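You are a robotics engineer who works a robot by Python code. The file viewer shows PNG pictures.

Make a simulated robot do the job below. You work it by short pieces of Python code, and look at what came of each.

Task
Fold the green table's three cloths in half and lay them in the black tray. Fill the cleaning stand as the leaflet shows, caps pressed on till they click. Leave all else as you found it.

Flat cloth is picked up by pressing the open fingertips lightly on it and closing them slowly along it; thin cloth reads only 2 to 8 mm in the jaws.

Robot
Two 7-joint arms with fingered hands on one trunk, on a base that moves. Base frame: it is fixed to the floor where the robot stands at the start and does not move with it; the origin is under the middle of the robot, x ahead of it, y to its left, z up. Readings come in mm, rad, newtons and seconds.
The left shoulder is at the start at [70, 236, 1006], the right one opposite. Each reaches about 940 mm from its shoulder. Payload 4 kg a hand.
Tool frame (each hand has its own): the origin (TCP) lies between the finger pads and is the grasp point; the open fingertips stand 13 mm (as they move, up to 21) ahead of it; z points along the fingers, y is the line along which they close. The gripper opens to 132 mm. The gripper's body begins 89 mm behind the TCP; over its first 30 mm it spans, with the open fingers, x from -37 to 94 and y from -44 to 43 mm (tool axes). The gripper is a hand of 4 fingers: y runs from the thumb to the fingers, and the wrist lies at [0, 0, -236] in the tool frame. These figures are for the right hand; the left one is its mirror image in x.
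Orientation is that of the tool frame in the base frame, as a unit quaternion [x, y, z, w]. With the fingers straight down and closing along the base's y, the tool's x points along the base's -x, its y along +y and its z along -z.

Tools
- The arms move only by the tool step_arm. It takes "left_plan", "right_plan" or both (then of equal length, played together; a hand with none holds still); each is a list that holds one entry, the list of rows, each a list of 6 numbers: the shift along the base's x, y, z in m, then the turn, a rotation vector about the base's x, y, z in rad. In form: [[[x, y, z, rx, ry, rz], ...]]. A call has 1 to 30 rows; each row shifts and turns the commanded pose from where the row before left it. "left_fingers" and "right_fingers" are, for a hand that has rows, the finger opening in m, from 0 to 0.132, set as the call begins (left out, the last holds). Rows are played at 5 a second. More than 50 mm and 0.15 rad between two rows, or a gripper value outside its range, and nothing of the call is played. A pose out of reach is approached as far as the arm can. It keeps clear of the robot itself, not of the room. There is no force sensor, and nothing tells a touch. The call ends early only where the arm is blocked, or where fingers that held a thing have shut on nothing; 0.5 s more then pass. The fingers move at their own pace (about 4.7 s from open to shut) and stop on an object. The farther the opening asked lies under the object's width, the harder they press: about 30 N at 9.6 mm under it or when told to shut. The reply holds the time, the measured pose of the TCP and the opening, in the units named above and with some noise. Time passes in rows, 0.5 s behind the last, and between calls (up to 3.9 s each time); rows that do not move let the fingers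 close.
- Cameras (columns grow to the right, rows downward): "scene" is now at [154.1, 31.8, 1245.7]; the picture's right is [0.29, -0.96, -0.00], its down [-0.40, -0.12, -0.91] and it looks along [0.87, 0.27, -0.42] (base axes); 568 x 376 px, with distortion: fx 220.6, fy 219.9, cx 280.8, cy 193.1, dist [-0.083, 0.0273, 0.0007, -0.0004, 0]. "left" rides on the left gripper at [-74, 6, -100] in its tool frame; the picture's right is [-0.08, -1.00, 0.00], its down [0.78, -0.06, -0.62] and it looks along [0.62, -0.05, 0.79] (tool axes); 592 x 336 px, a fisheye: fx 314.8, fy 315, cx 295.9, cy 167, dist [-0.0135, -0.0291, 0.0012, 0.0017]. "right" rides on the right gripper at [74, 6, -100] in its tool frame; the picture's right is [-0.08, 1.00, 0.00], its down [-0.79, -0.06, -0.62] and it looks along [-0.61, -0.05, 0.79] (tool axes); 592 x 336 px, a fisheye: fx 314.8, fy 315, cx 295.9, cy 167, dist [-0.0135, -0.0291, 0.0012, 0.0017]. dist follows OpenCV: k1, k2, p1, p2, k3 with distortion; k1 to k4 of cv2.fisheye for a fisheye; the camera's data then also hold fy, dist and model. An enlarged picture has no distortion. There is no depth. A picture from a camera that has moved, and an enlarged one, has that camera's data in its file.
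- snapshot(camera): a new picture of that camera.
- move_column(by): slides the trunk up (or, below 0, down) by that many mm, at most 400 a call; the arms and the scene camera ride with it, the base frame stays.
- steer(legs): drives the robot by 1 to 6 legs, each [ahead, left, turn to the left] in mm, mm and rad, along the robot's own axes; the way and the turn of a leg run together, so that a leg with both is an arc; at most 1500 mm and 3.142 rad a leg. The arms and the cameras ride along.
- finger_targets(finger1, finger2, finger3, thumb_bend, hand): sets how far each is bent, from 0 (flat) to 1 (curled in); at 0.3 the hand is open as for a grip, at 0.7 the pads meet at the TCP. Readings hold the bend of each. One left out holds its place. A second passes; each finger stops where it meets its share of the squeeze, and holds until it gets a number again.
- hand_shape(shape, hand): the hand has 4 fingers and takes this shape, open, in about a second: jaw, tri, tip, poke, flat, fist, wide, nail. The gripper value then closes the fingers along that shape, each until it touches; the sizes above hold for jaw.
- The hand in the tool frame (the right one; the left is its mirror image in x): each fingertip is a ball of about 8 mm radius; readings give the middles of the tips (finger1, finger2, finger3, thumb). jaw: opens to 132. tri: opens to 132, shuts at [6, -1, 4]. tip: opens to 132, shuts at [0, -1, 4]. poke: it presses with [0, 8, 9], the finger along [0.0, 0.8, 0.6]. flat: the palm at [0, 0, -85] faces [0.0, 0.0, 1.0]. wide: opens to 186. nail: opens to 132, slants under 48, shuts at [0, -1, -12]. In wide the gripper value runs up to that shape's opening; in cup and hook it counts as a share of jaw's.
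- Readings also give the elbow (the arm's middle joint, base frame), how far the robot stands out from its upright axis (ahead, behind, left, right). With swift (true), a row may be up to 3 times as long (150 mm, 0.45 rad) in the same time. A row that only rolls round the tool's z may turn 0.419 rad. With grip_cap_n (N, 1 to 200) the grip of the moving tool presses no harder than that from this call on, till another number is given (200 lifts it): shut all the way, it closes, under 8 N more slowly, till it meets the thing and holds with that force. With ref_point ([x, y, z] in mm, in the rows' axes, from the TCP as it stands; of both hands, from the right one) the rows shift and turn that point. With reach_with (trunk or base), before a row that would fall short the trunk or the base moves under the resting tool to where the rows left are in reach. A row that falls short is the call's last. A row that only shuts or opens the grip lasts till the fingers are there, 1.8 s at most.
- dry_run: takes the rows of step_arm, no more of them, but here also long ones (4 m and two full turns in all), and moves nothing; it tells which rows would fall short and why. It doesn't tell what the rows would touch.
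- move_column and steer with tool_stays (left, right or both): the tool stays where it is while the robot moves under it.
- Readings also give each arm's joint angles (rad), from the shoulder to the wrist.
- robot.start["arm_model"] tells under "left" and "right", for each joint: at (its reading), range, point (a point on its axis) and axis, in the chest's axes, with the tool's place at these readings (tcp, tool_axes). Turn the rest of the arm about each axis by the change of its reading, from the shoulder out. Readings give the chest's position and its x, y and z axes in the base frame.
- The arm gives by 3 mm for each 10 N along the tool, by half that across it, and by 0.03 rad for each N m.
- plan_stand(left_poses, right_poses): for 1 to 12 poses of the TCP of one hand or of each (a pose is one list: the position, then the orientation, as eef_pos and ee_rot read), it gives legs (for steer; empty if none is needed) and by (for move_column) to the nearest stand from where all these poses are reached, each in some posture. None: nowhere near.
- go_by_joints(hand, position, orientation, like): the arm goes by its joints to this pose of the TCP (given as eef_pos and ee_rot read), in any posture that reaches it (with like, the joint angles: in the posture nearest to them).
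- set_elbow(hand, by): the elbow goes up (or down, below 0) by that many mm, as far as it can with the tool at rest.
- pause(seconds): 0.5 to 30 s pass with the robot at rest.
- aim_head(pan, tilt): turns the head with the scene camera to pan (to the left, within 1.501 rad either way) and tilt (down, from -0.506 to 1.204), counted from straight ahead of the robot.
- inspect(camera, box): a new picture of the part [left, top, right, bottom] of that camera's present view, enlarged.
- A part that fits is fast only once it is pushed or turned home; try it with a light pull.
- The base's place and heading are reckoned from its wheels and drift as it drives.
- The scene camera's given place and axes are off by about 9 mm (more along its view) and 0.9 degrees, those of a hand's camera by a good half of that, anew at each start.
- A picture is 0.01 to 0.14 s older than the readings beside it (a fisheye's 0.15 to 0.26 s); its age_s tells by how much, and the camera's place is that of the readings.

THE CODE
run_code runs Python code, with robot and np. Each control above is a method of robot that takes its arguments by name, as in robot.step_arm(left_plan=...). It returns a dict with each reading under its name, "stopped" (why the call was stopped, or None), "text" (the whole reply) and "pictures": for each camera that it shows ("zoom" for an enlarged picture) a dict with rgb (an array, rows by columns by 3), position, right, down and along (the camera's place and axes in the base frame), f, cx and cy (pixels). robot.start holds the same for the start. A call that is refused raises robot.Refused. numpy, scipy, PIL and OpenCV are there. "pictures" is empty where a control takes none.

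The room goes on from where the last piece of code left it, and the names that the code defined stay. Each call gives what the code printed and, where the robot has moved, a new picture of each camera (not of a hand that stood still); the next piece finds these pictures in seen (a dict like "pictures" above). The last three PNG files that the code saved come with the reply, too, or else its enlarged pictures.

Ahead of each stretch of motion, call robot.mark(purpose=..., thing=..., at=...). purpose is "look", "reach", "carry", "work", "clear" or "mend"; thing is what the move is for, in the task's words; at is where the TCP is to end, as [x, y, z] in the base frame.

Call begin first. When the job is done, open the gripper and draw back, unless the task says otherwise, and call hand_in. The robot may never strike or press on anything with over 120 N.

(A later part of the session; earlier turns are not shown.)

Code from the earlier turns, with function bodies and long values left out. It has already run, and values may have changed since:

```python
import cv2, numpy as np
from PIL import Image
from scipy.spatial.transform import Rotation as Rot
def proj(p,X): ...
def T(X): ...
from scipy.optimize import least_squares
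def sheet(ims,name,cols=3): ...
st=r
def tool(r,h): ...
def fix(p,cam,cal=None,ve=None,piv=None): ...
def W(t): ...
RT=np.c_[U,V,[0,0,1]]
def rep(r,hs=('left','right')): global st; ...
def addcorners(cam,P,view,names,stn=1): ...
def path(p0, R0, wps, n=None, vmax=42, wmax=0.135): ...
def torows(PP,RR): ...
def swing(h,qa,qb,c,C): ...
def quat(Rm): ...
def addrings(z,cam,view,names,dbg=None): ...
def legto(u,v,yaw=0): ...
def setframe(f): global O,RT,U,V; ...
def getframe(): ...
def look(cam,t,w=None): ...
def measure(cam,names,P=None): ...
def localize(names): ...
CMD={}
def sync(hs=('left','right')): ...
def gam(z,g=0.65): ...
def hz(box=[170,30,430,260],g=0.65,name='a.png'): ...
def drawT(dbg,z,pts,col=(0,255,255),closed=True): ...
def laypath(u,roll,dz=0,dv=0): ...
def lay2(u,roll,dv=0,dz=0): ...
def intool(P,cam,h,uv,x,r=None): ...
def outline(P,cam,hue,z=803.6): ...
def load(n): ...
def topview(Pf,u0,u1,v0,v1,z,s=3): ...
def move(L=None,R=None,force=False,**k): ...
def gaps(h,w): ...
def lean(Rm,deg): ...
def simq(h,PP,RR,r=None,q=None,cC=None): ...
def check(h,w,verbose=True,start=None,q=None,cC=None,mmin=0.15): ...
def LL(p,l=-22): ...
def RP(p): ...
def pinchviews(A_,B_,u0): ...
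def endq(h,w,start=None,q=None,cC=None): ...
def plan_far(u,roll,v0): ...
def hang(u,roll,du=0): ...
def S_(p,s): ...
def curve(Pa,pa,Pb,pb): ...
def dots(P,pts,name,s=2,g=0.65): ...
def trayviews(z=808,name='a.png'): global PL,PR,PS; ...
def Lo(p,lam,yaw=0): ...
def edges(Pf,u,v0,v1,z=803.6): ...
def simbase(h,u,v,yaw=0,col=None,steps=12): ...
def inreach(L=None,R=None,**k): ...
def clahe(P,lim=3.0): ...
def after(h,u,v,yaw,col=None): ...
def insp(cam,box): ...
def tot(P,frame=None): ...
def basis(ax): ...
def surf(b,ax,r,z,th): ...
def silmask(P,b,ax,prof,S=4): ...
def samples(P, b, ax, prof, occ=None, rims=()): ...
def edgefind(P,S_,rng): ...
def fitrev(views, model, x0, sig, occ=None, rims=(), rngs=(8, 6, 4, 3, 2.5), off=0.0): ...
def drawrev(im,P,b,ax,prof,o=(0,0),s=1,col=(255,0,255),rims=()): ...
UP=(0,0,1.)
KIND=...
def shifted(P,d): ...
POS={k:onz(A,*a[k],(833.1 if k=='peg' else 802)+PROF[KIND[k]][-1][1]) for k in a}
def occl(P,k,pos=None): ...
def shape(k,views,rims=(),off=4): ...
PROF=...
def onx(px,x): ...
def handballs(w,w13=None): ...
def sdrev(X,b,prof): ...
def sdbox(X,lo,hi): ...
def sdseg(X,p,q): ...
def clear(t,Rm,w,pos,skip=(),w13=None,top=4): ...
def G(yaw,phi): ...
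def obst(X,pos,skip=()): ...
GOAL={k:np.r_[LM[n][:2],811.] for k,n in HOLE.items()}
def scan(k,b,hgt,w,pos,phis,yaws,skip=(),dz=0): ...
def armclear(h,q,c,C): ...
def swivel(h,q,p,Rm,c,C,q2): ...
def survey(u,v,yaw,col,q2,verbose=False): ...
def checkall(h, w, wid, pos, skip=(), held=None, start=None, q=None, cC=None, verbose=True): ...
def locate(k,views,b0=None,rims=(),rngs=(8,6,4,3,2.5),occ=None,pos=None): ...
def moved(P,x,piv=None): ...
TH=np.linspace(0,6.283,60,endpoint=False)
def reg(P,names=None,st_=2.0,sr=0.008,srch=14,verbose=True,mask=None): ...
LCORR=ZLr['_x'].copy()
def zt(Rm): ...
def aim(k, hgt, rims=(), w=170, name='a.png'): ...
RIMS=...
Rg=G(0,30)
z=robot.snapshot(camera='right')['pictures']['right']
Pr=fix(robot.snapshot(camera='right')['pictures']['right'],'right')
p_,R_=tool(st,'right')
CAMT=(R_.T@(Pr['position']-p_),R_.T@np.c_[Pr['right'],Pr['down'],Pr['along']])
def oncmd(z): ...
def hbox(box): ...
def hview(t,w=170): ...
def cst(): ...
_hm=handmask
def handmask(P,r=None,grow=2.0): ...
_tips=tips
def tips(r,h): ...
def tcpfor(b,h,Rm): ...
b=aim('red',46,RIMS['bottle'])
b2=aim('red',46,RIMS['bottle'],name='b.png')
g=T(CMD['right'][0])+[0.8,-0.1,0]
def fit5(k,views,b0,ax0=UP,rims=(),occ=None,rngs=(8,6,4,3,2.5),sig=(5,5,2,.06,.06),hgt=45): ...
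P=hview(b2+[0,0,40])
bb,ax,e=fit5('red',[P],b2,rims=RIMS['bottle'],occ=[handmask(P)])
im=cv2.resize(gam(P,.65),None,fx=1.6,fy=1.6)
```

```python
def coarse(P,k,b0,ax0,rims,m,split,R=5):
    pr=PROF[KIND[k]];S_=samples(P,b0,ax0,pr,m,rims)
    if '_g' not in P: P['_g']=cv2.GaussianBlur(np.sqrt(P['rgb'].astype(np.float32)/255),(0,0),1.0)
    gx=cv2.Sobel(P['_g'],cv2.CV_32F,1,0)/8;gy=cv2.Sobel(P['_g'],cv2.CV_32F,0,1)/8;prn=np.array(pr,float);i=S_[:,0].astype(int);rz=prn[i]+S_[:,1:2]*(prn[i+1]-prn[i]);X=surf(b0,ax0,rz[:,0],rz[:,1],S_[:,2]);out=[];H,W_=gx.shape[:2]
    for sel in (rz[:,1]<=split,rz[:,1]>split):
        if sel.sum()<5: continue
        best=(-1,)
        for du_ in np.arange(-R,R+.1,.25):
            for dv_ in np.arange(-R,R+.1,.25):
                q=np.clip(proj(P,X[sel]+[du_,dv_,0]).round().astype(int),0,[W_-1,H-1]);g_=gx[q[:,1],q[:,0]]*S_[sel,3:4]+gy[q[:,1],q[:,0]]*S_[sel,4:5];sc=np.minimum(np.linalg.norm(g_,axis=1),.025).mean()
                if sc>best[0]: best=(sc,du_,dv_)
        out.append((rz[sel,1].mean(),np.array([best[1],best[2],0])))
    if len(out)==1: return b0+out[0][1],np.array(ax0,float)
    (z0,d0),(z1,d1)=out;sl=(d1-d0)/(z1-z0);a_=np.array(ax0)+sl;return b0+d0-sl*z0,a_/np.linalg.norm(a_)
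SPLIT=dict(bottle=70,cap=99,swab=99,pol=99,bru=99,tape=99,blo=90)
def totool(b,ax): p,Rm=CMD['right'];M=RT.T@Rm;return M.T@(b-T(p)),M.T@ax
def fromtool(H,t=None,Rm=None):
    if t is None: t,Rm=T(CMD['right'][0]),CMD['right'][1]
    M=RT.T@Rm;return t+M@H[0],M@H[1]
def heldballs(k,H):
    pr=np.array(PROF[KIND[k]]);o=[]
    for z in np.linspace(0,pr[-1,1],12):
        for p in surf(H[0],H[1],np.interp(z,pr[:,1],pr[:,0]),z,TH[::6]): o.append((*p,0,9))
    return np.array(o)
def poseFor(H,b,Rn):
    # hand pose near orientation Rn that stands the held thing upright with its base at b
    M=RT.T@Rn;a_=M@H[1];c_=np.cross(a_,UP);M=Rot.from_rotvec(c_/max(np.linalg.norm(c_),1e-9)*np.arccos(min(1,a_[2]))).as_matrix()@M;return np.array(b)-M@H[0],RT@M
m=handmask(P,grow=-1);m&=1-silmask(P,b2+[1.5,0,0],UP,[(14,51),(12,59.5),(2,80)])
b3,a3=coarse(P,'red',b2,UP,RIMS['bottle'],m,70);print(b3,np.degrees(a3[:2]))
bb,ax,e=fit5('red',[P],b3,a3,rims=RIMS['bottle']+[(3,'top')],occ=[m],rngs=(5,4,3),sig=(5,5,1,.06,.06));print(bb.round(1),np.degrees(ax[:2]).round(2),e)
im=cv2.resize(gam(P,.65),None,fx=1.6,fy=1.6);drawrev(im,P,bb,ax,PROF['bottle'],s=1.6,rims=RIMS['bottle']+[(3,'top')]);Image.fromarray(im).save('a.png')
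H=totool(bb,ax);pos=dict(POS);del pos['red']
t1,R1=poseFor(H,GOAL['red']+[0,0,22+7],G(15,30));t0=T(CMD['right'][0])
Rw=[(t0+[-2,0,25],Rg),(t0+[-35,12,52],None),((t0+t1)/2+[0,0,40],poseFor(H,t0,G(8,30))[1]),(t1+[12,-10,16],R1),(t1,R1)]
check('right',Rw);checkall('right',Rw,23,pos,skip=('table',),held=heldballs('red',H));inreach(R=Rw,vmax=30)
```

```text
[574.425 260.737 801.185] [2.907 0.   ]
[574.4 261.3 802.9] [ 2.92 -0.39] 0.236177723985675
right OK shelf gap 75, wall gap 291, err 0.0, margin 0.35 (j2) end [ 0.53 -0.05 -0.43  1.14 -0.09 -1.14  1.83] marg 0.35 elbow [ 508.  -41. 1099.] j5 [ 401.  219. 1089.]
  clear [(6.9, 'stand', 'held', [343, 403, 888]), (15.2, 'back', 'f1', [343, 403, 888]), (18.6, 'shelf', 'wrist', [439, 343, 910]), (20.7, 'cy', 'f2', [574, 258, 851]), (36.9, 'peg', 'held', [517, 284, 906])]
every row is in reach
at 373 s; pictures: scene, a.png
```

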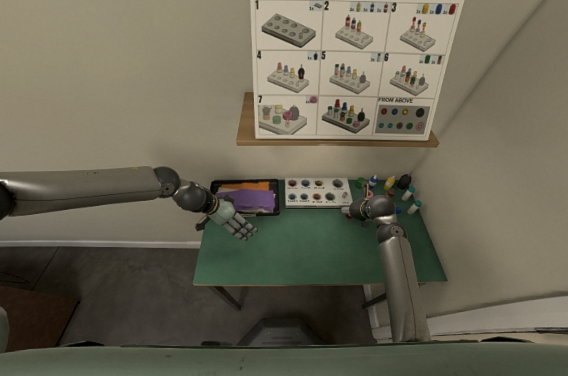

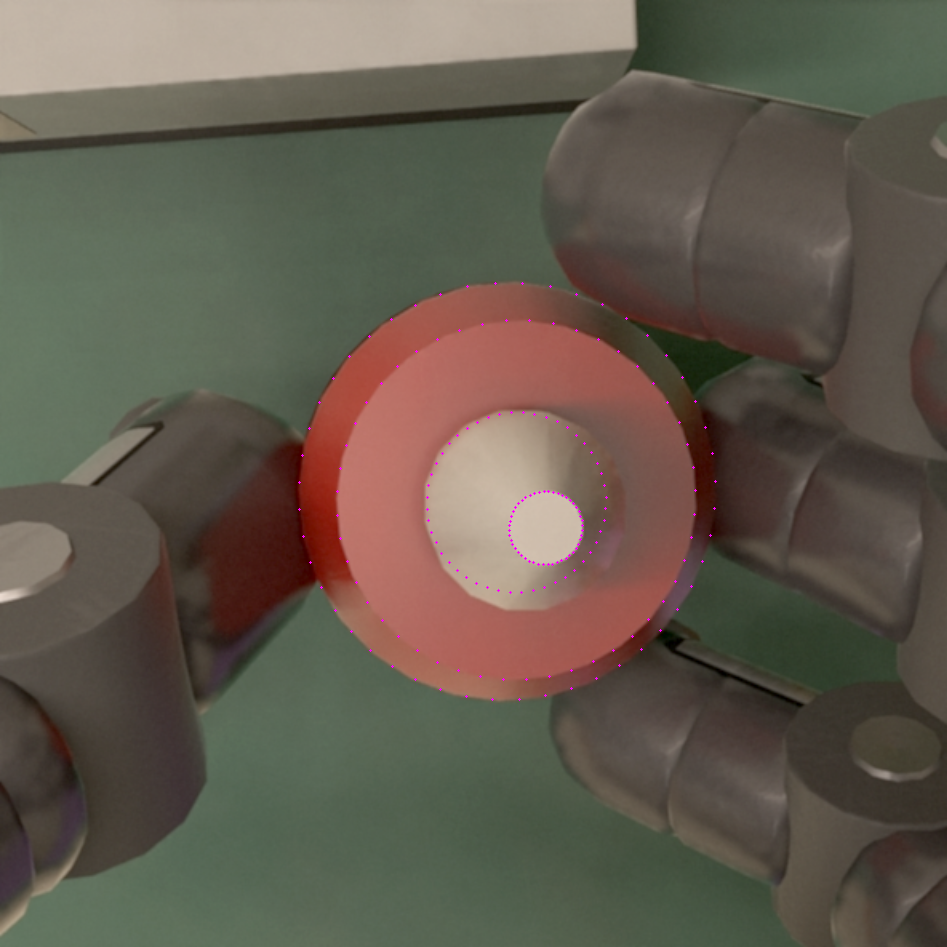

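```python
RIMS['bottle']=[(2,'top'),(4,'top'),(5,'top')]
robot.mark(purpose='carry',thing='red bottle',at=list(W(t1-[0,0,28])))
r=move(R=Rw,vmax=30,post=1)
def lview(t,w=100):
    P=moved(tot(fix(robot.snapshot(camera='left')['pictures']['left'],'left')),LCORR);u,v=proj(P,t)[0];l=int(np.clip(u-w/2,0,592-w));tp=int(np.clip(v-w/2,0,336-w))
    return moved(tot(insp('left',[l,tp,l+w,tp+w])),LCORR)
def three(c):
    global VS,VL,VH
    VS=tot(look('scene',np.array(c)*[.6,.6,1]+[.4*440,.4*370,0],95));VS=reg(VS,mask=handmask(VS),srch=6)
    VL=lview(np.array(c)*[.7,.6,1]+[.3*440,.4*370,0],125);VL=reg(VL,st_=.7,sr=.004,srch=6,mask=handmask(VL))
    VH=hbox([130,0,466,336]);VH=reg(VH,st_=4,srch=18,mask=handmask(VH))
three(GOAL['red']+[0,0,45])
b0,a0=fromtool(H);ims=[]
for P in (VS,VL,VH):
    im=cv2.resize(gam(P,.65),None,fx=1.6,fy=1.6);drawrev(im,P,b0,a0,PROF['bottle'],s=1.6);ims.append(im)
for im,n in zip(ims,'abc'): Image.fromarray(im).save(n+'.png')
```

```text
t 376.8 stopped None base [ 304.3 -313.4] -0.1 chest z 1382.9
  right [342.3 403.3 887.5] z [-0.088  0.492 -0.866] y [0.965 0.259 0.05 ] w 23.1 bend [0.65, 0.62, 0.64, 0.63] q [ 0.51 -0.05 -0.42  1.17 -0.07 -1.14  1.8 ] elbow [ 508.  -46. 1095.]
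   off cmd right [-0.6  0.2 -0.7] rot [0.23 0.13 0.05] [[22.5, 17.2, 4.5], [0.3, 21.9, 6.0], [-23.2, 17.4, 4.4], [0.4, -22.1, 3.5]]
reg [-1.1 -0.6  0.8] [ 0.   -0.04  0.03] pts {'alc': 7, 'gla': 0, 'deg': 0, 'blo': 24, 'sw1': 60, 'sw2': 60, 'bru': 3, 'pol': 4} res 0.22
reg [-0.1 -0.6 -0. ] [ 0.02 -0.02 -0.03] pts {'alc': 22, 'gla': 60, 'deg': 44, 'blo': 45, 'sw1': 60, 'sw2': 60, 'bru': 36, 'pol': 10} res 0.30
reg [-2.2  0.5 -0.6] [-0.13  0.18  0.21] pts {'alc': 0, 'gla': 0, 'deg': 0, 'blo': 0, 'sw1': 60, 'sw2': 43, 'bru': 0, 'pol': 0} res 0.13
at 377 s; pictures: scene, right, a.png, b.png, c.png
```

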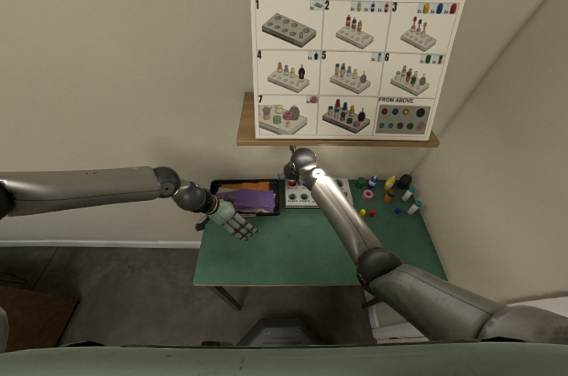

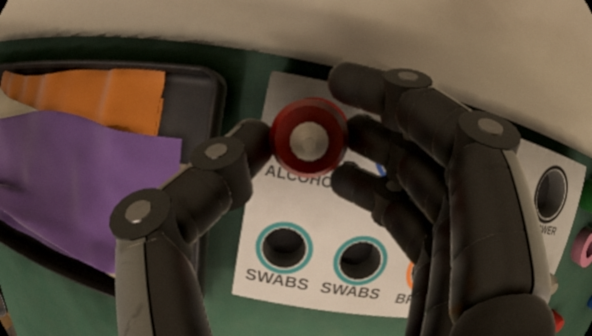

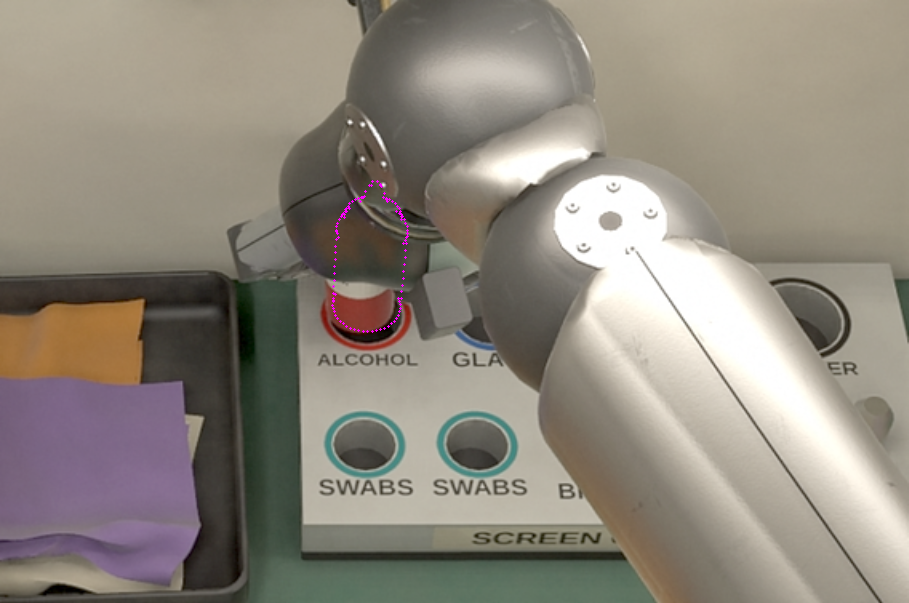

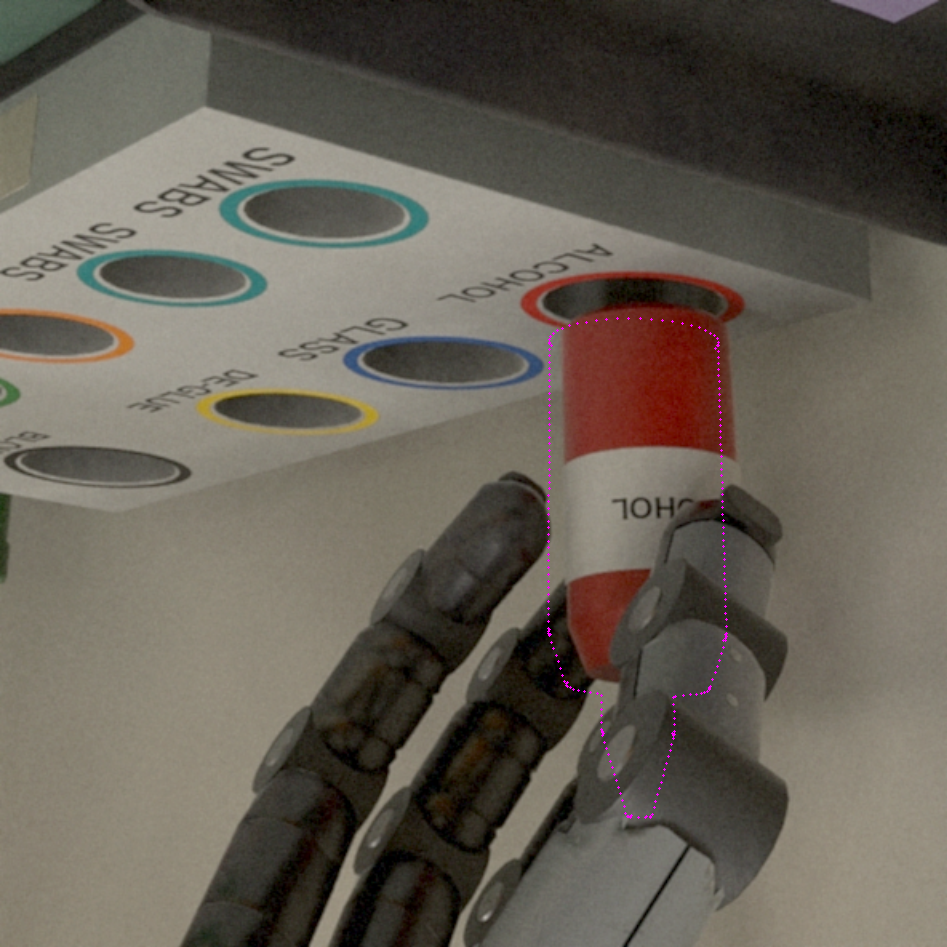

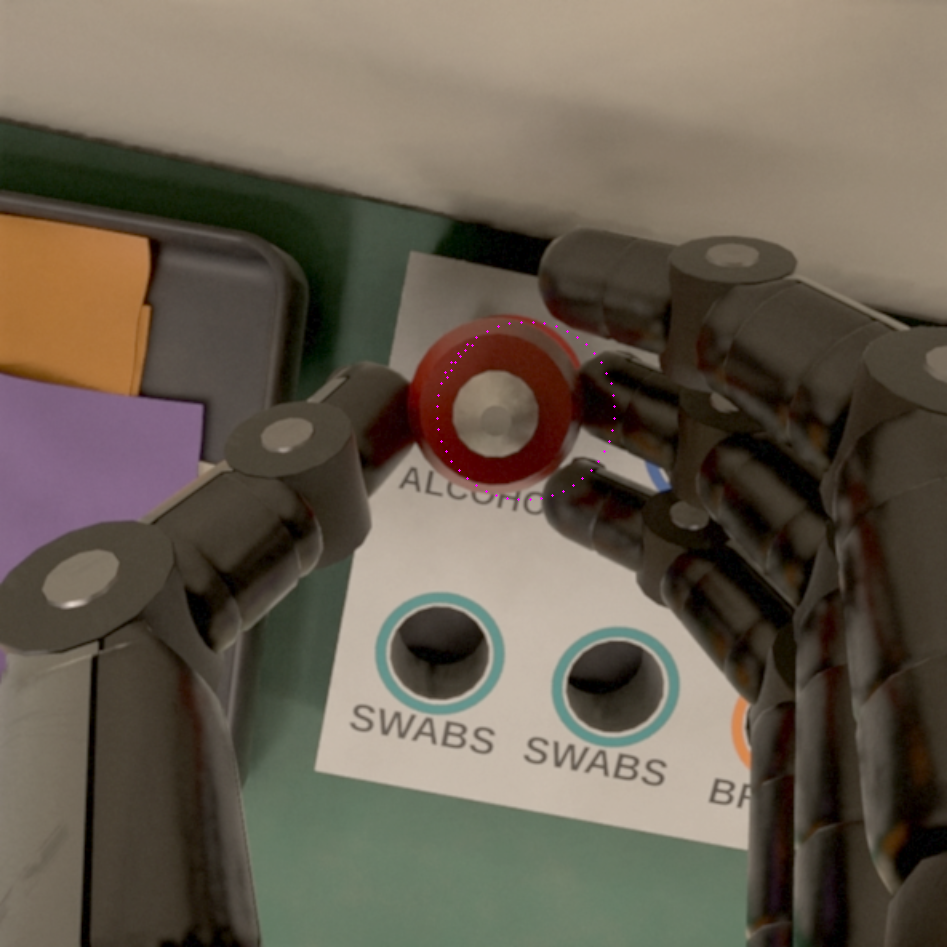

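```python
def heldfit(k,b0,a0,views=None,show=True,pos=None):
    kd=KIND[k];pr=PROF[kd];mh=handmask(VH,grow=-1)
    hgt=pr[-1][1];top=[(max(r_-3,.5),z_) for r_,z_ in pr]
    mh&=1-silmask(VH,b0,a0,top)
    b,a_=coarse(VH,k,b0,a0,RIMS[kd],mh,SPLIT[kd])
    b,a_,e=fit5(k,[VH],b,a_,rims=RIMS[kd],occ=[mh],rngs=(4,3),sig=(5,5,2,.04,.04),hgt=hgt*.7);print('hand only',b.round(1),np.degrees(a_[:2]).round(1),round(e,2))
    ms=[handmask(VS,grow=0),handmask(VL,grow=0),mh];pr_=PROF[kd]
    def model(x): a2=np.array([x[3],x[4],1.]);a2/=np.linalg.norm(a2);return x[:3],a2,pr
    x=np.r_[b,a_[:2]/a_[2]]
    for rng in (9,6,4,3,2.5):
        bb,aa,_=model(x);data=[]
        for P,m,rims in zip((VS,VL,VH),ms,((),(),RIMS[kd])):
            if pos: m=m|occl(P,k,dict(pos,**{k:bb}))
            S_=samples(P,bb,aa,pr,m,rims)
            if len(S_): data.append((P,S_,*edgefind(P,S_,rng if P is not VH else min(rng,4))))
        def f(y):
            bb,aa,_=model(y);prn=np.array(pr,float);o=[]
            for P,S_,E,w in data:
                i=S_[:,0].astype(int);rz=prn[i]+S_[:,1:2]*(prn[i+1]-prn[i]);e=w*((proj(P,surf(bb,aa,rz[:,0],rz[:,1],S_[:,2]))-E)*S_[:,3:5]).sum(1);sc=max(1,rng/3);o.append(np.sign(e)*np.sqrt(np.log1p((e/sc)**2))*(8/np.sqrt(max(len(e),30))))
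            return np.concatenate(o+[(y[:3]-b)/4,(y[3:]-a_[:2])/.03])
        x=least_squares(f,x,x_scale=[1,1,1,.02,.02]).x
    b,a_,_=model(x);print('all',b.round(1),'tilt',np.degrees(a_[:2]).round(1),[len(d[1]) for d in data])
    if show:
        ims=[]
        for P,rims,w_ in zip((VS,VL,VH),((),(),RIMS[kd]),(70,160,110)):
            u,v=proj(P,b+a_*hgt*(.15 if P is VS else .45))[0].astype(int);s=280/w_;im=cv2.resize(gam(P,.6),None,fx=s,fy=s,interpolation=cv2.INTER_CUBIC);drawrev(im,P,b,a_,pr,s=s,rims=rims)
            im=np.pad(im,((280,280),(280,280),(0,0)));im=im[max(0,int(v*s)):max(0,int(v*s))+560,max(0,int(u*s)):max(0,int(u*s))+560];ims.append(im[::-1,::-1] if P is VL else im)
        sheet(ims,'a.png',3)
    return b,a_
b,a_=heldfit('red',b0,a0);print(b-GOAL['red'])
```

```text
hand only [337.  406.8 839. ] [ 3.7 -0.6] 0.3
all [341.6 406.3 839.1] tilt [-1.8  0.1] [22, 94, 157]
[-3.672 -0.304 28.123]
at 377 s; pictures: a.png
```

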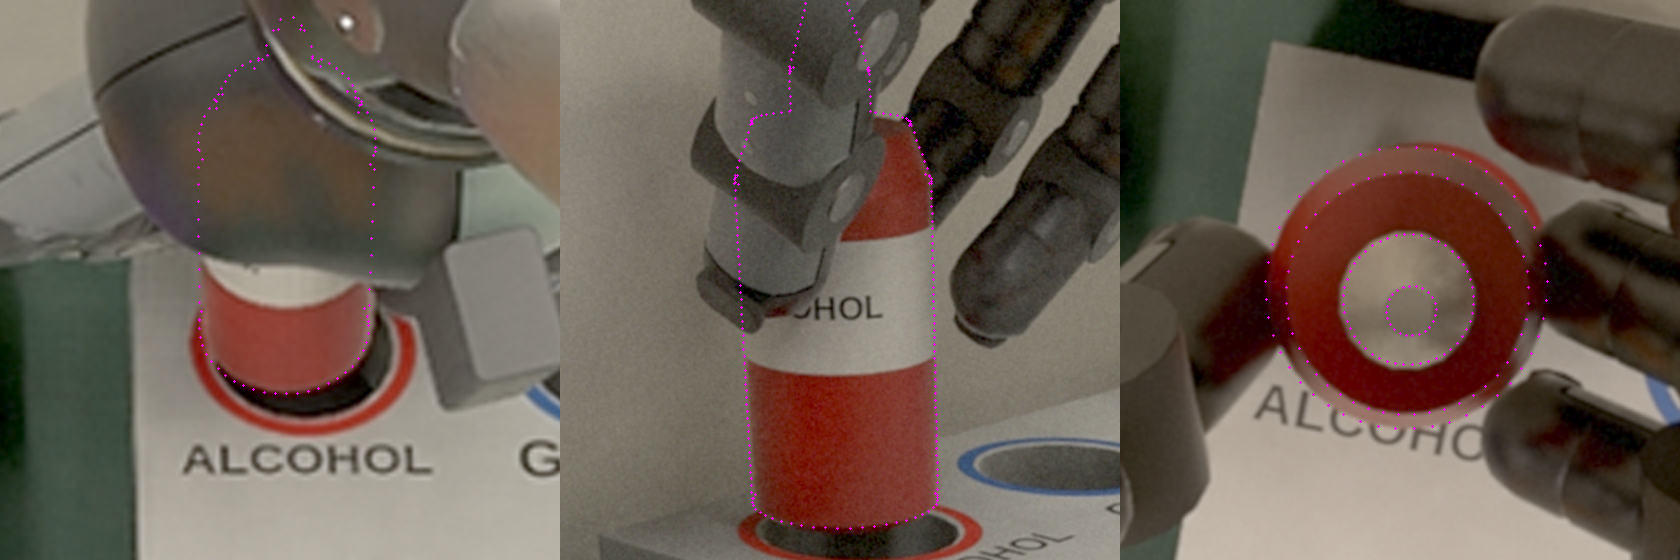

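```python
def setH(b,a_):
    global H
    H=totool(b,a_)
def at(b): return poseFor(H,b,CMD['right'][1])
setH(b,a_)
r=move(R=[at(GOAL['red']+[0,0,24.5])],n=2,post=1)
three(GOAL['red']+[0,0,45]);b,a_=heldfit('red',*fromtool(H));print(b-GOAL['red'])
```

```text
t 377.8 stopped None base [ 304.3 -313.4] -0.1 chest z 1382.9
  right [346.8 403.6 883.6] z [-0.114  0.488 -0.865] y [0.965 0.26  0.02 ] w 22.3 bend [0.64, 0.62, 0.64, 0.63] q [ 0.5  -0.06 -0.37  1.17 -0.1  -1.13  1.79] elbow [ 507.  -51. 1093.]
   off cmd right [-1.3  0.2 -0.9] rot [-0.06  0.06  0.1 ] [[22.9, 18.4, 5.0], [0.4, 21.3, 5.0], [-23.2, 17.4, 4.4], [-0.5, -23.5, 3.6]]
reg [-0.8 -0.1  1.1] [-0.03 -0.03  0.05] pts {'alc': 0, 'gla': 0, 'deg': 0, 'blo': 11, 'sw1': 59, 'sw2': 60, 'bru': 21, 'pol': 0} res 0.23
reg [ 0.  -0.8 -0. ] [ 0.03 -0.03 -0.03] pts {'alc': 17, 'gla': 50, 'deg': 43, 'blo': 41, 'sw1': 60, 'sw2': 60, 'bru': 33, 'pol': 11} res 0.33
reg [-2.5  0.3 -0.1] [-0.14  0.19  0.16] pts {'alc': 0, 'gla': 0, 'deg': 0, 'blo': 0, 'sw1': 60, 'sw2': 47, 'bru': 0, 'pol': 0} res 0.13
hand only [335.5 408.  834.7] [ 8.7 -1.5] 0.39
all [340.4 407.8 832.9] tilt [ 4.  -1.3] [33, 101, 163]
[-4.933  1.228 21.884]
at 378 s; pictures: scene, right, a.png
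```

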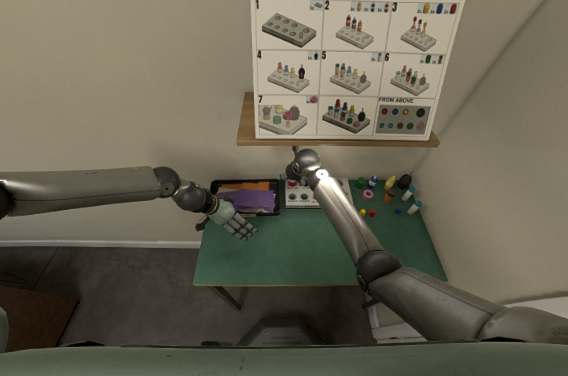

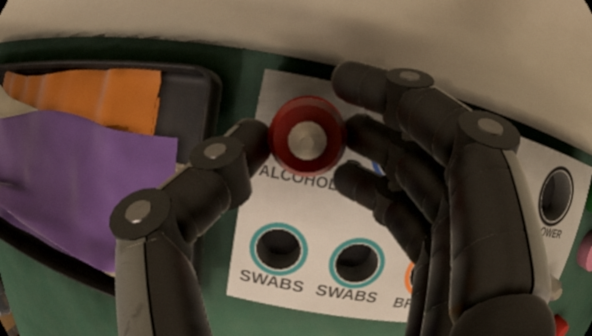

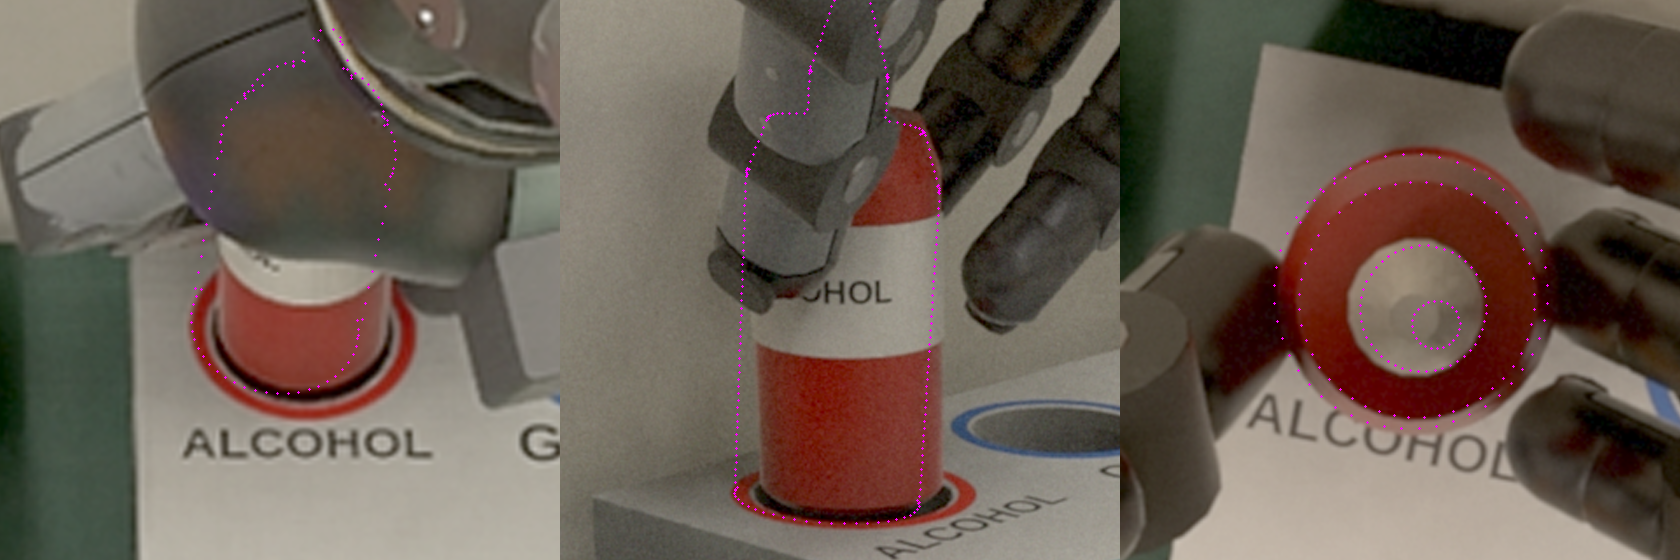

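```python
def grads(P):
    if '_g' not in P: P['_g']=cv2.GaussianBlur(np.sqrt(P['rgb'].astype(np.float32)/255),(0,0),1.0)
    if '_gx' not in P: P['_gx']=cv2.Sobel(P['_g'],cv2.CV_32F,1,0)/8;P['_gy']=cv2.Sobel(P['_g'],cv2.CV_32F,0,1)/8
    return P['_gx'],P['_gy']
def showfit(k,b,a_,name='a.png',ws=(70,160,110)):
    kd=KIND[k];pr=PROF[kd];hgt=pr[-1][1];ims=[]
    for P,rims,w_ in zip((VS,VL,VH),((),(),RIMS[kd]),ws):
        u,v=proj(P,b+a_*hgt*(.15 if P is VS else .45))[0].astype(int);s=280/w_;im=cv2.resize(gam(P,.6),None,fx=s,fy=s,interpolation=cv2.INTER_CUBIC);drawrev(im,P,b,a_,pr,s=s,rims=rims)
        im=np.pad(im,((280,280),(280,280),(0,0)));im=im[max(0,int(v*s)):max(0,int(v*s))+560,max(0,int(u*s)):max(0,int(u*s))+560];ims.append(im[::-1,::-1] if P is VL else im)
    sheet(ims,name,3)
def heldfit(k,b0,a0,R=0,pos=None,use=(1,1,1),ws=(70,160,110)):
    kd=KIND[k];pr=PROF[kd];prn=np.array(pr,float);mh=handmask(VH,grow=-1)&(1-silmask(VH,b0,a0,[(max(r_-3,.5),z_) for r_,z_ in pr]))
    ms=[handmask(VS,grow=0),handmask(VL,grow=0),mh]
    if pos: ms=[m|occl(P,k,dict(pos,**{k:b0})) if P is not VH else m for m,P in zip(ms,(VS,VL,VH))]
    VV=[x for x,u_ in zip(zip((VS,VL,VH),ms,((),(),RIMS[kd])),use) if u_]
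    def model(x): a2=np.array([x[3],x[4],1.]);return x[:3],a2/np.linalg.norm(a2),pr
    def pts(S_,bb,aa): i=S_[:,0].astype(int);rz=prn[i]+S_[:,1:2]*(prn[i+1]-prn[i]);return surf(bb,aa,rz[:,0],rz[:,1],S_[:,2])
    x=np.r_[b0,a0[:2]/a0[2]]
    if R:
        D=[(P,S_,pts(S_,b0,a0),*grads(P)) for P,m,rims in VV for S_ in [samples(P,b0,a0,pr,m,rims)] if len(S_)>8];best=(-1,)
        for dz in (-2,-1,0,1,2):
            for du_ in np.arange(-R,R+.1,.5):
                for dv_ in np.arange(-R,R+.1,.5):
                    sc=0
                    for P,S_,X,gx,gy in D:
                        q=np.clip(proj(P,X+[du_,dv_,dz]).round().astype(int),0,np.array(gx.shape[1::-1])-1);sc+=np.minimum(np.linalg.norm(gx[q[:,1],q[:,0]]*S_[:,3:4]+gy[q[:,1],q[:,0]]*S_[:,4:5],axis=1),.02).sum()/max(len(S_),40)
                    if sc>best[0]: best=(sc,du_,dv_,dz)
        x[:3]+=best[1:]
    x0=x.copy()
    for rng in (7,5,4,3,2.5):
        bb,aa,_=model(x);data=[]
        for P,m,rims in VV:
            S_=samples(P,bb,aa,pr,m,rims)
            if len(S_): data.append((P,S_,*edgefind(P,S_,min(rng,4) if P is VS else rng)))
        def f(y):
            bb,aa,_=model(y);o=[]
            for P,S_,E,w in data:
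                e=w*((proj(P,pts(S_,bb,aa))-E)*S_[:,3:5]).sum(1);sc=max(1,rng/3);o.append(np.sign(e)*np.sqrt(np.log1p((e/sc)**2))*(8/np.sqrt(max(len(e),30))))
            return np.concatenate(o+[(y[:3]-x0[:3])/4,(y[3:]-x0[3:])/.03])
        x=least_squares(f,x,x_scale=[1,1,1,.02,.02]).x
    b,a_,_=model(x);print(k,'base',b.round(1),'tilt',np.degrees(a_[:2]).round(1),'off goal',(b-GOAL[k]).round(1),[len(d[1]) for d in data]);showfit(k,b,a_,ws=ws);return b,a_
b,a_=heldfit('red',*fromtool(H),R=3)
```

```text
red base [344.9 406.  832.7] tilt [-0.4  0.4] off goal [-0.4 -0.6 21.7] [32, 98, 158]
at 378 s; pictures: a.png
```

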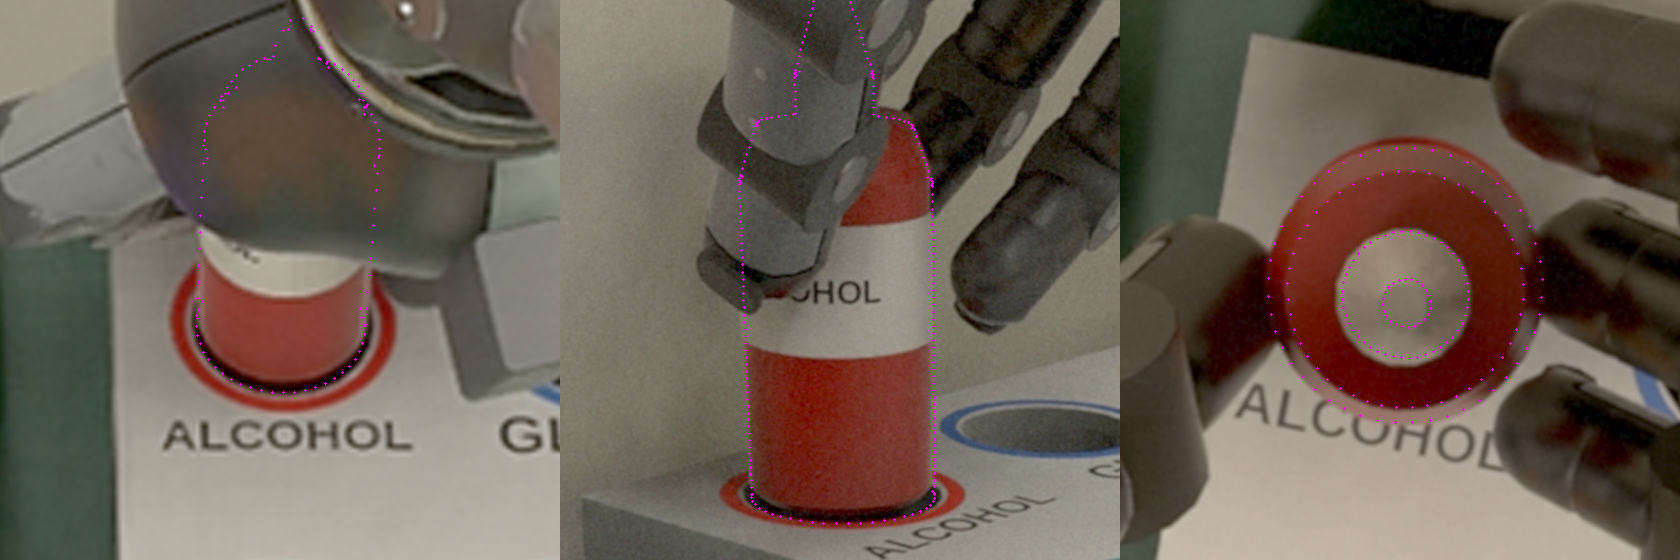

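```python
t=T(CMD['right'][0])
r=move(R=[(t+[0.2,0.2,-6],None),(t+[0.2,0.2,-23.6],None)],n=6,post=1)
three(GOAL['red']+[0,0,45]);showfit('red',GOAL['red'],np.array(UP))
```

```text
t 379.7 stopped None base [ 304.3 -313.4] -0.1 chest z 1382.9
  right [347.7 403.6 860.5] z [-0.114  0.488 -0.865] y [0.965 0.26  0.02 ] w 22.3 bend [0.64, 0.61, 0.64, 0.63] q [ 0.5  -0.06 -0.38  1.1  -0.08 -1.06  1.78] elbow [ 506.  -50. 1093.]
   off cmd right [-0.6  0.  -0.4] rot [-0.06  0.06  0.1 ] [[22.9, 18.4, 5.0], [-0.3, 22.1, 5.4], [-23.2, 17.4, 4.4], [0.4, -22.8, 4.3]]
reg [-0.4  0.2  0.3] [-0.02  0.01  0.04] pts {'alc': 0, 'gla': 0, 'deg': 0, 'blo': 3, 'sw1': 52, 'sw2': 49, 'bru': 6, 'pol': 3} res 0.19
reg [ 0.3 -0.5 -0.3] [ 0.   -0.08 -0.06] pts {'alc': 0, 'gla': 21, 'deg': 36, 'blo': 45, 'sw1': 60, 'sw2': 60, 'bru': 34, 'pol': 10} res 0.32
reg [-2.1  0.3  0.1] [-0.15  0.17  0.17] pts {'alc': 0, 'gla': 0, 'deg': 0, 'blo': 0, 'sw1': 60, 'sw2': 52, 'bru': 0, 'pol': 0} res 0.15
at 380 s; pictures: scene, right, a.png
```

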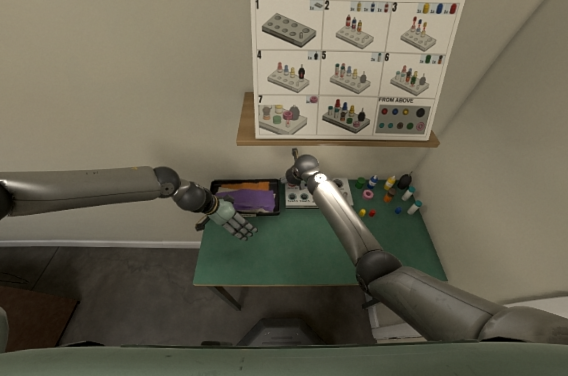

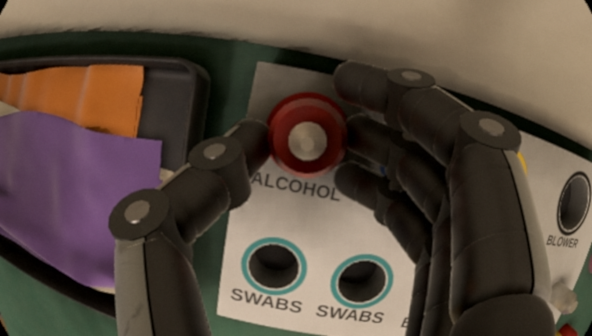

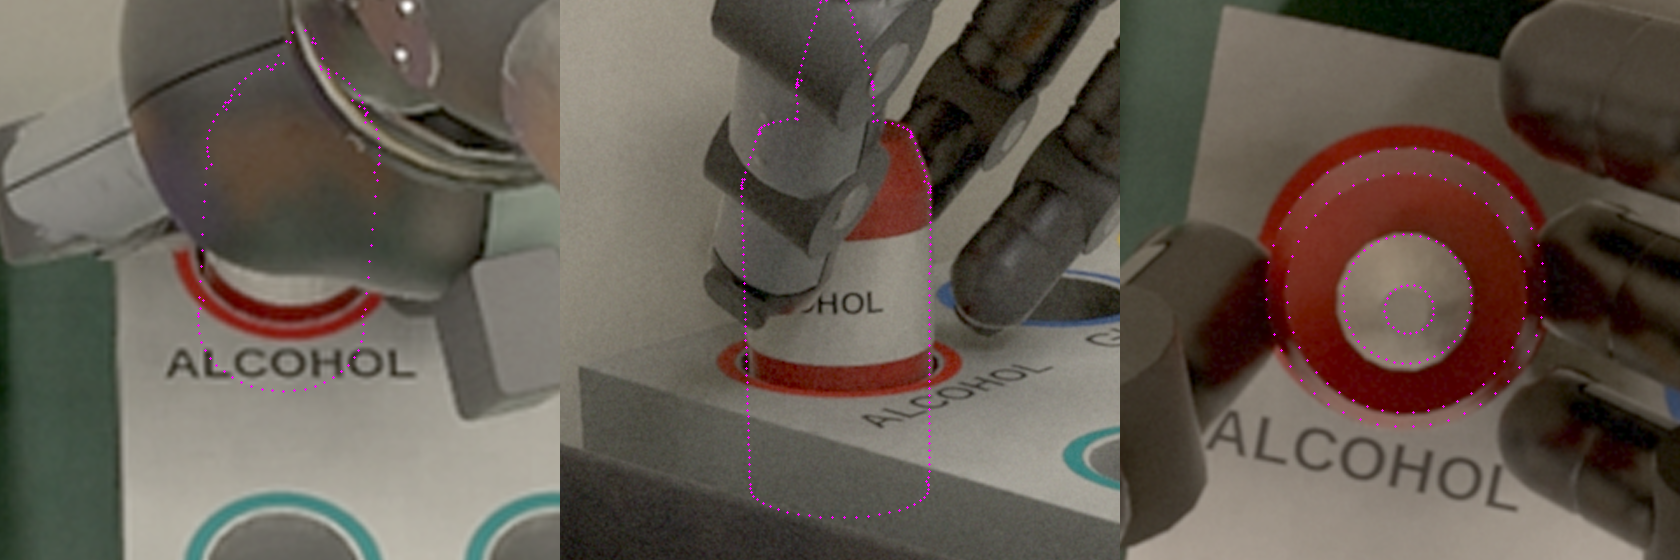

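```python
POS['red']=GOAL['red'].copy();POS['blue']=np.array([692.6,412.3,802]);POS['yel']=np.array([766.8,406.2,802]);POS['pol']=np.array([641,413.8,802.])
def tcpfor(b,h,Rm): return np.array([b[0],b[1],b[2]+h])-(RT.T@Rm)@[0,1.0,4.5]
for hh in (46,48):
    print(hh);scan('blue',POS['blue'],hh,39,POS,(28,31,34),range(-60,-24,5));scan('blue',POS['blue'],hh,39,POS,(28,31,34),range(15,41,5))
scan('blue',GOAL['blue'],48,38,POS,(28,31,34),range(0,50,5))
print(clear(tcpfor(POS['blue'],47,G(-45,31)),G(-45,31),39,POS,('blue',)))
```

```text
46
   phi 28 -60:-7back/th -55:-2back/th -50:2back/th -45:7back/th -40:5pol/th -35:3pol/th -30:1pol/th -25:-0pol/th
   phi 31 -60:-6back/th -55:-1back/th -50:4back/th -45:7pol/th -40:5pol/th -35:3pol/th -30:1pol/th -25:-0pol/th
   phi 34 -60:-4back/th -55:0back/th -50:5back/th -45:6pol/th -40:4pol/th -35:2pol/th -30:1pol/th -25:-1pol/th
   phi 28 15:-2pol/th 20:-0pol/th 25:1pol/th 30:1yel/f3 35:-2yel/f3 40:-3yel/f3
   phi 31 15:-2pol/th 20:-0pol/th 25:2pol/th 30:-0yel/f3 35:-3yel/f3 40:-5yel/f3
   phi 34 15:-2pol/th 20:-0pol/th 25:2pol/th 30:-1yel/f3 35:-4yel/f3 40:-7yel/f3
48
   phi 28 -60:-7back/th -55:-2back/th -50:2back/th -45:7back/th -40:6pol/th -35:4pol/th -30:2pol/th -25:1pol/th
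   phi 31 -60:-6back/th -55:-1back/th -50:4back/th -45:8pol/th -40:6pol/th -35:4pol/th -30:2pol/th -25:1pol/th
   phi 34 -60:-4back/th -55:0back/th -50:5back/th -45:8pol/th -40:6pol/th -35:4pol/th -30:2pol/th -25:1pol/th
   phi 28 15:-1pol/th 20:0pol/th 25:2pol/th 30:2back/f1 35:-1yel/f3 40:-3yel/f3
   phi 31 15:-1pol/th 20:0pol/th 25:2pol/th 30:1yel/f3 35:-2yel/f3 40:-4yel/f3
   phi 34 15:-1pol/th 20:0pol/th 25:2pol/th 30:-0yel/f3 35:-3yel/f3 40:-6yel/f3
   phi 28 0:-1red/th 5:0red/th 10:2red/th 15:3red/th 20:5red/th 25:7stand/f3 30:7stand/f3 35:7stand/f3 40:6back/f1 45:4back/f1
   phi 31 0:-1red/th 5:0red/th 10:2red/th 15:3red/th 20:5red/th 25:6stand/f3 30:6stand/f3 35:6stand/f3 40:6stand/f3 45:5back/f1
   phi 34 0:-1red/th 5:0red/th 10:2red/th 15:3red/th 20:5stand/f3 25:5stand/f3 30:5stand/f3 35:5stand/f3 40:5stand/f3 45:5stand/f3
[(np.float64(7.6), 'pol', 'th'), (np.float64(8.4), 'back', 'th'), (np.float64(15.7), 'tape', 'f3'), (np.float64(19.4), 'yel', 'f1')]
at 380 s; pictures: none, as the robot has not moved
```

```python
def plan(Rw,wid,skip=(),held=None,pos=None,**k):
    a1=check('right',Rw);a2=checkall('right',Rw,wid,pos or POS,skip=skip,held=held);a3=inreach(R=Rw,**k);return a1 and a3,a2
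t=T(CMD['right'][0]);Rc=CMD['right'][1];Rg=G(-45,31);g=tcpfor(POS['blue'],47,Rg);ap=-zt(Rg)*.6+np.array([0,0,.4]);ap/=np.linalg.norm(ap)
Rw1=[(t-14*zt(Rc)+[0,0,4],Rc),(t+[14,-42,42],G(10,33))]
Rw=Rw1+[((450,345,905),G(-8,33)),((580,365,907),G(-30,33)),(g+58*ap+[-6,-4,0],Rg),(g+24*ap,Rg)]
ok,cl=plan(Rw,39,vmax=34)
if ok and cl>2.5:
    robot.mark(purpose='clear',thing='red bottle',at=list(W(Rw1[-1][0])))
    r=move(R=Rw1[:1],rf=39,pre=3,n=2,cap=200)
    robot.mark(purpose='reach',thing='blue bottle',at=list(W(g)))
    r=move(R=Rw[1:],vmax=34,post=1)
    b=aim('blue',47,RIMS['bottle'])
```

```text
right OK shelf gap 80, wall gap 259, err 0.0, margin 0.34 (j2) end [ 0.55  0.2  -0.25  1.04  0.36 -1.2   2.16] marg 0.61 elbow [ 601.  -35. 1109.] j5 [ 580.  244. 1072.]
  clear [(2.3, 'red', 'th', [348, 404, 861]), (4.5, 'stand', 'f3', [348, 404, 861]), (10.4, 'blue', 'f2', [685, 406, 876]), (12.6, 'back', 'f1', [348, 404, 861]), (19.5, 'pol', 'th', [685, 406, 876])]
every row is in reach
at 380 s; pictures: scene
```

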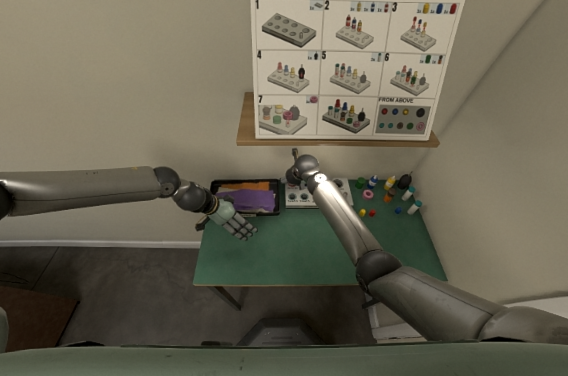

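```python
robot.mark(purpose='clear',thing='red bottle',at=list(W(Rw1[-1][0])))
r=move(R=Rw1[:1],rf=39,pre=3,n=2,cap=200)
robot.mark(purpose='reach',thing='blue bottle',at=list(W(g)))
r=move(R=Rw[1:],vmax=34,post=1)
b=aim('blue',47,RIMS['bottle'])
VL=lview((400,390,850),125);VL=reg(VL,st_=.7,sr=.004,srch=6);im=cv2.resize(gam(VL,.7),None,fx=1.6,fy=1.6);drawrev(im,VL,GOAL['red'],UP,PROF['bottle'],s=1.6);Image.fromarray(im[::-1,::-1]).save('b.png')
```

```text
t 382.0 stopped None base [ 304.3 -313.4] -0.1 chest z 1382.8
  right [349.6 396.9 877.2] z [-0.112  0.491 -0.864] y [0.965 0.26  0.022] w 38.2 bend [0.58, 0.58, 0.58, 0.59] q [ 0.48 -0.04 -0.39  1.18 -0.12 -1.12  1.83] elbow [ 513.  -56. 1089.]
   off cmd right [-0.3  0.1  0.2] rot [ 0.12 -0.06  0.06] [[22.5, 27.5, 5.2], [0.2, 27.6, 5.1], [-22.7, 26.6, 4.7], [-0.5, -29.1, 4.1]]
t 385.2 stopped None base [ 304.3 -313.4] -0.1 chest z 1382.5
  right [684.5 406.8 875.2] z [ 0.368  0.363 -0.856] y [ 0.708 -0.706  0.005] w 38.4 bend [0.58, 0.58, 0.58, 0.59] q [ 0.55  0.22 -0.27  1.06  0.34 -1.21  2.2 ] elbow [ 607.  -38. 1107.]
   off cmd right [-0.3  0.9 -0.4] rot [-0.12 -0.32  0.07] [[22.5, 27.5, 5.2], [0.2, 27.6, 5.1], [-22.7, 26.6, 4.7], [-0.5, -29.1, 4.1]]
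blue seen at [694.5 410.4 803.3] shift [ 1.9 -1.9  1.3] res 0.45
reg [ 0.3 -0.6 -0.1] [ 0.02 -0.01 -0.05] pts {'alc': 34, 'gla': 60, 'deg': 40, 'blo': 53, 'sw1': 60, 'sw2': 60, 'bru': 60, 'pol': 29} res 0.28
at 385 s; pictures: scene, right, a.png, b.png
```

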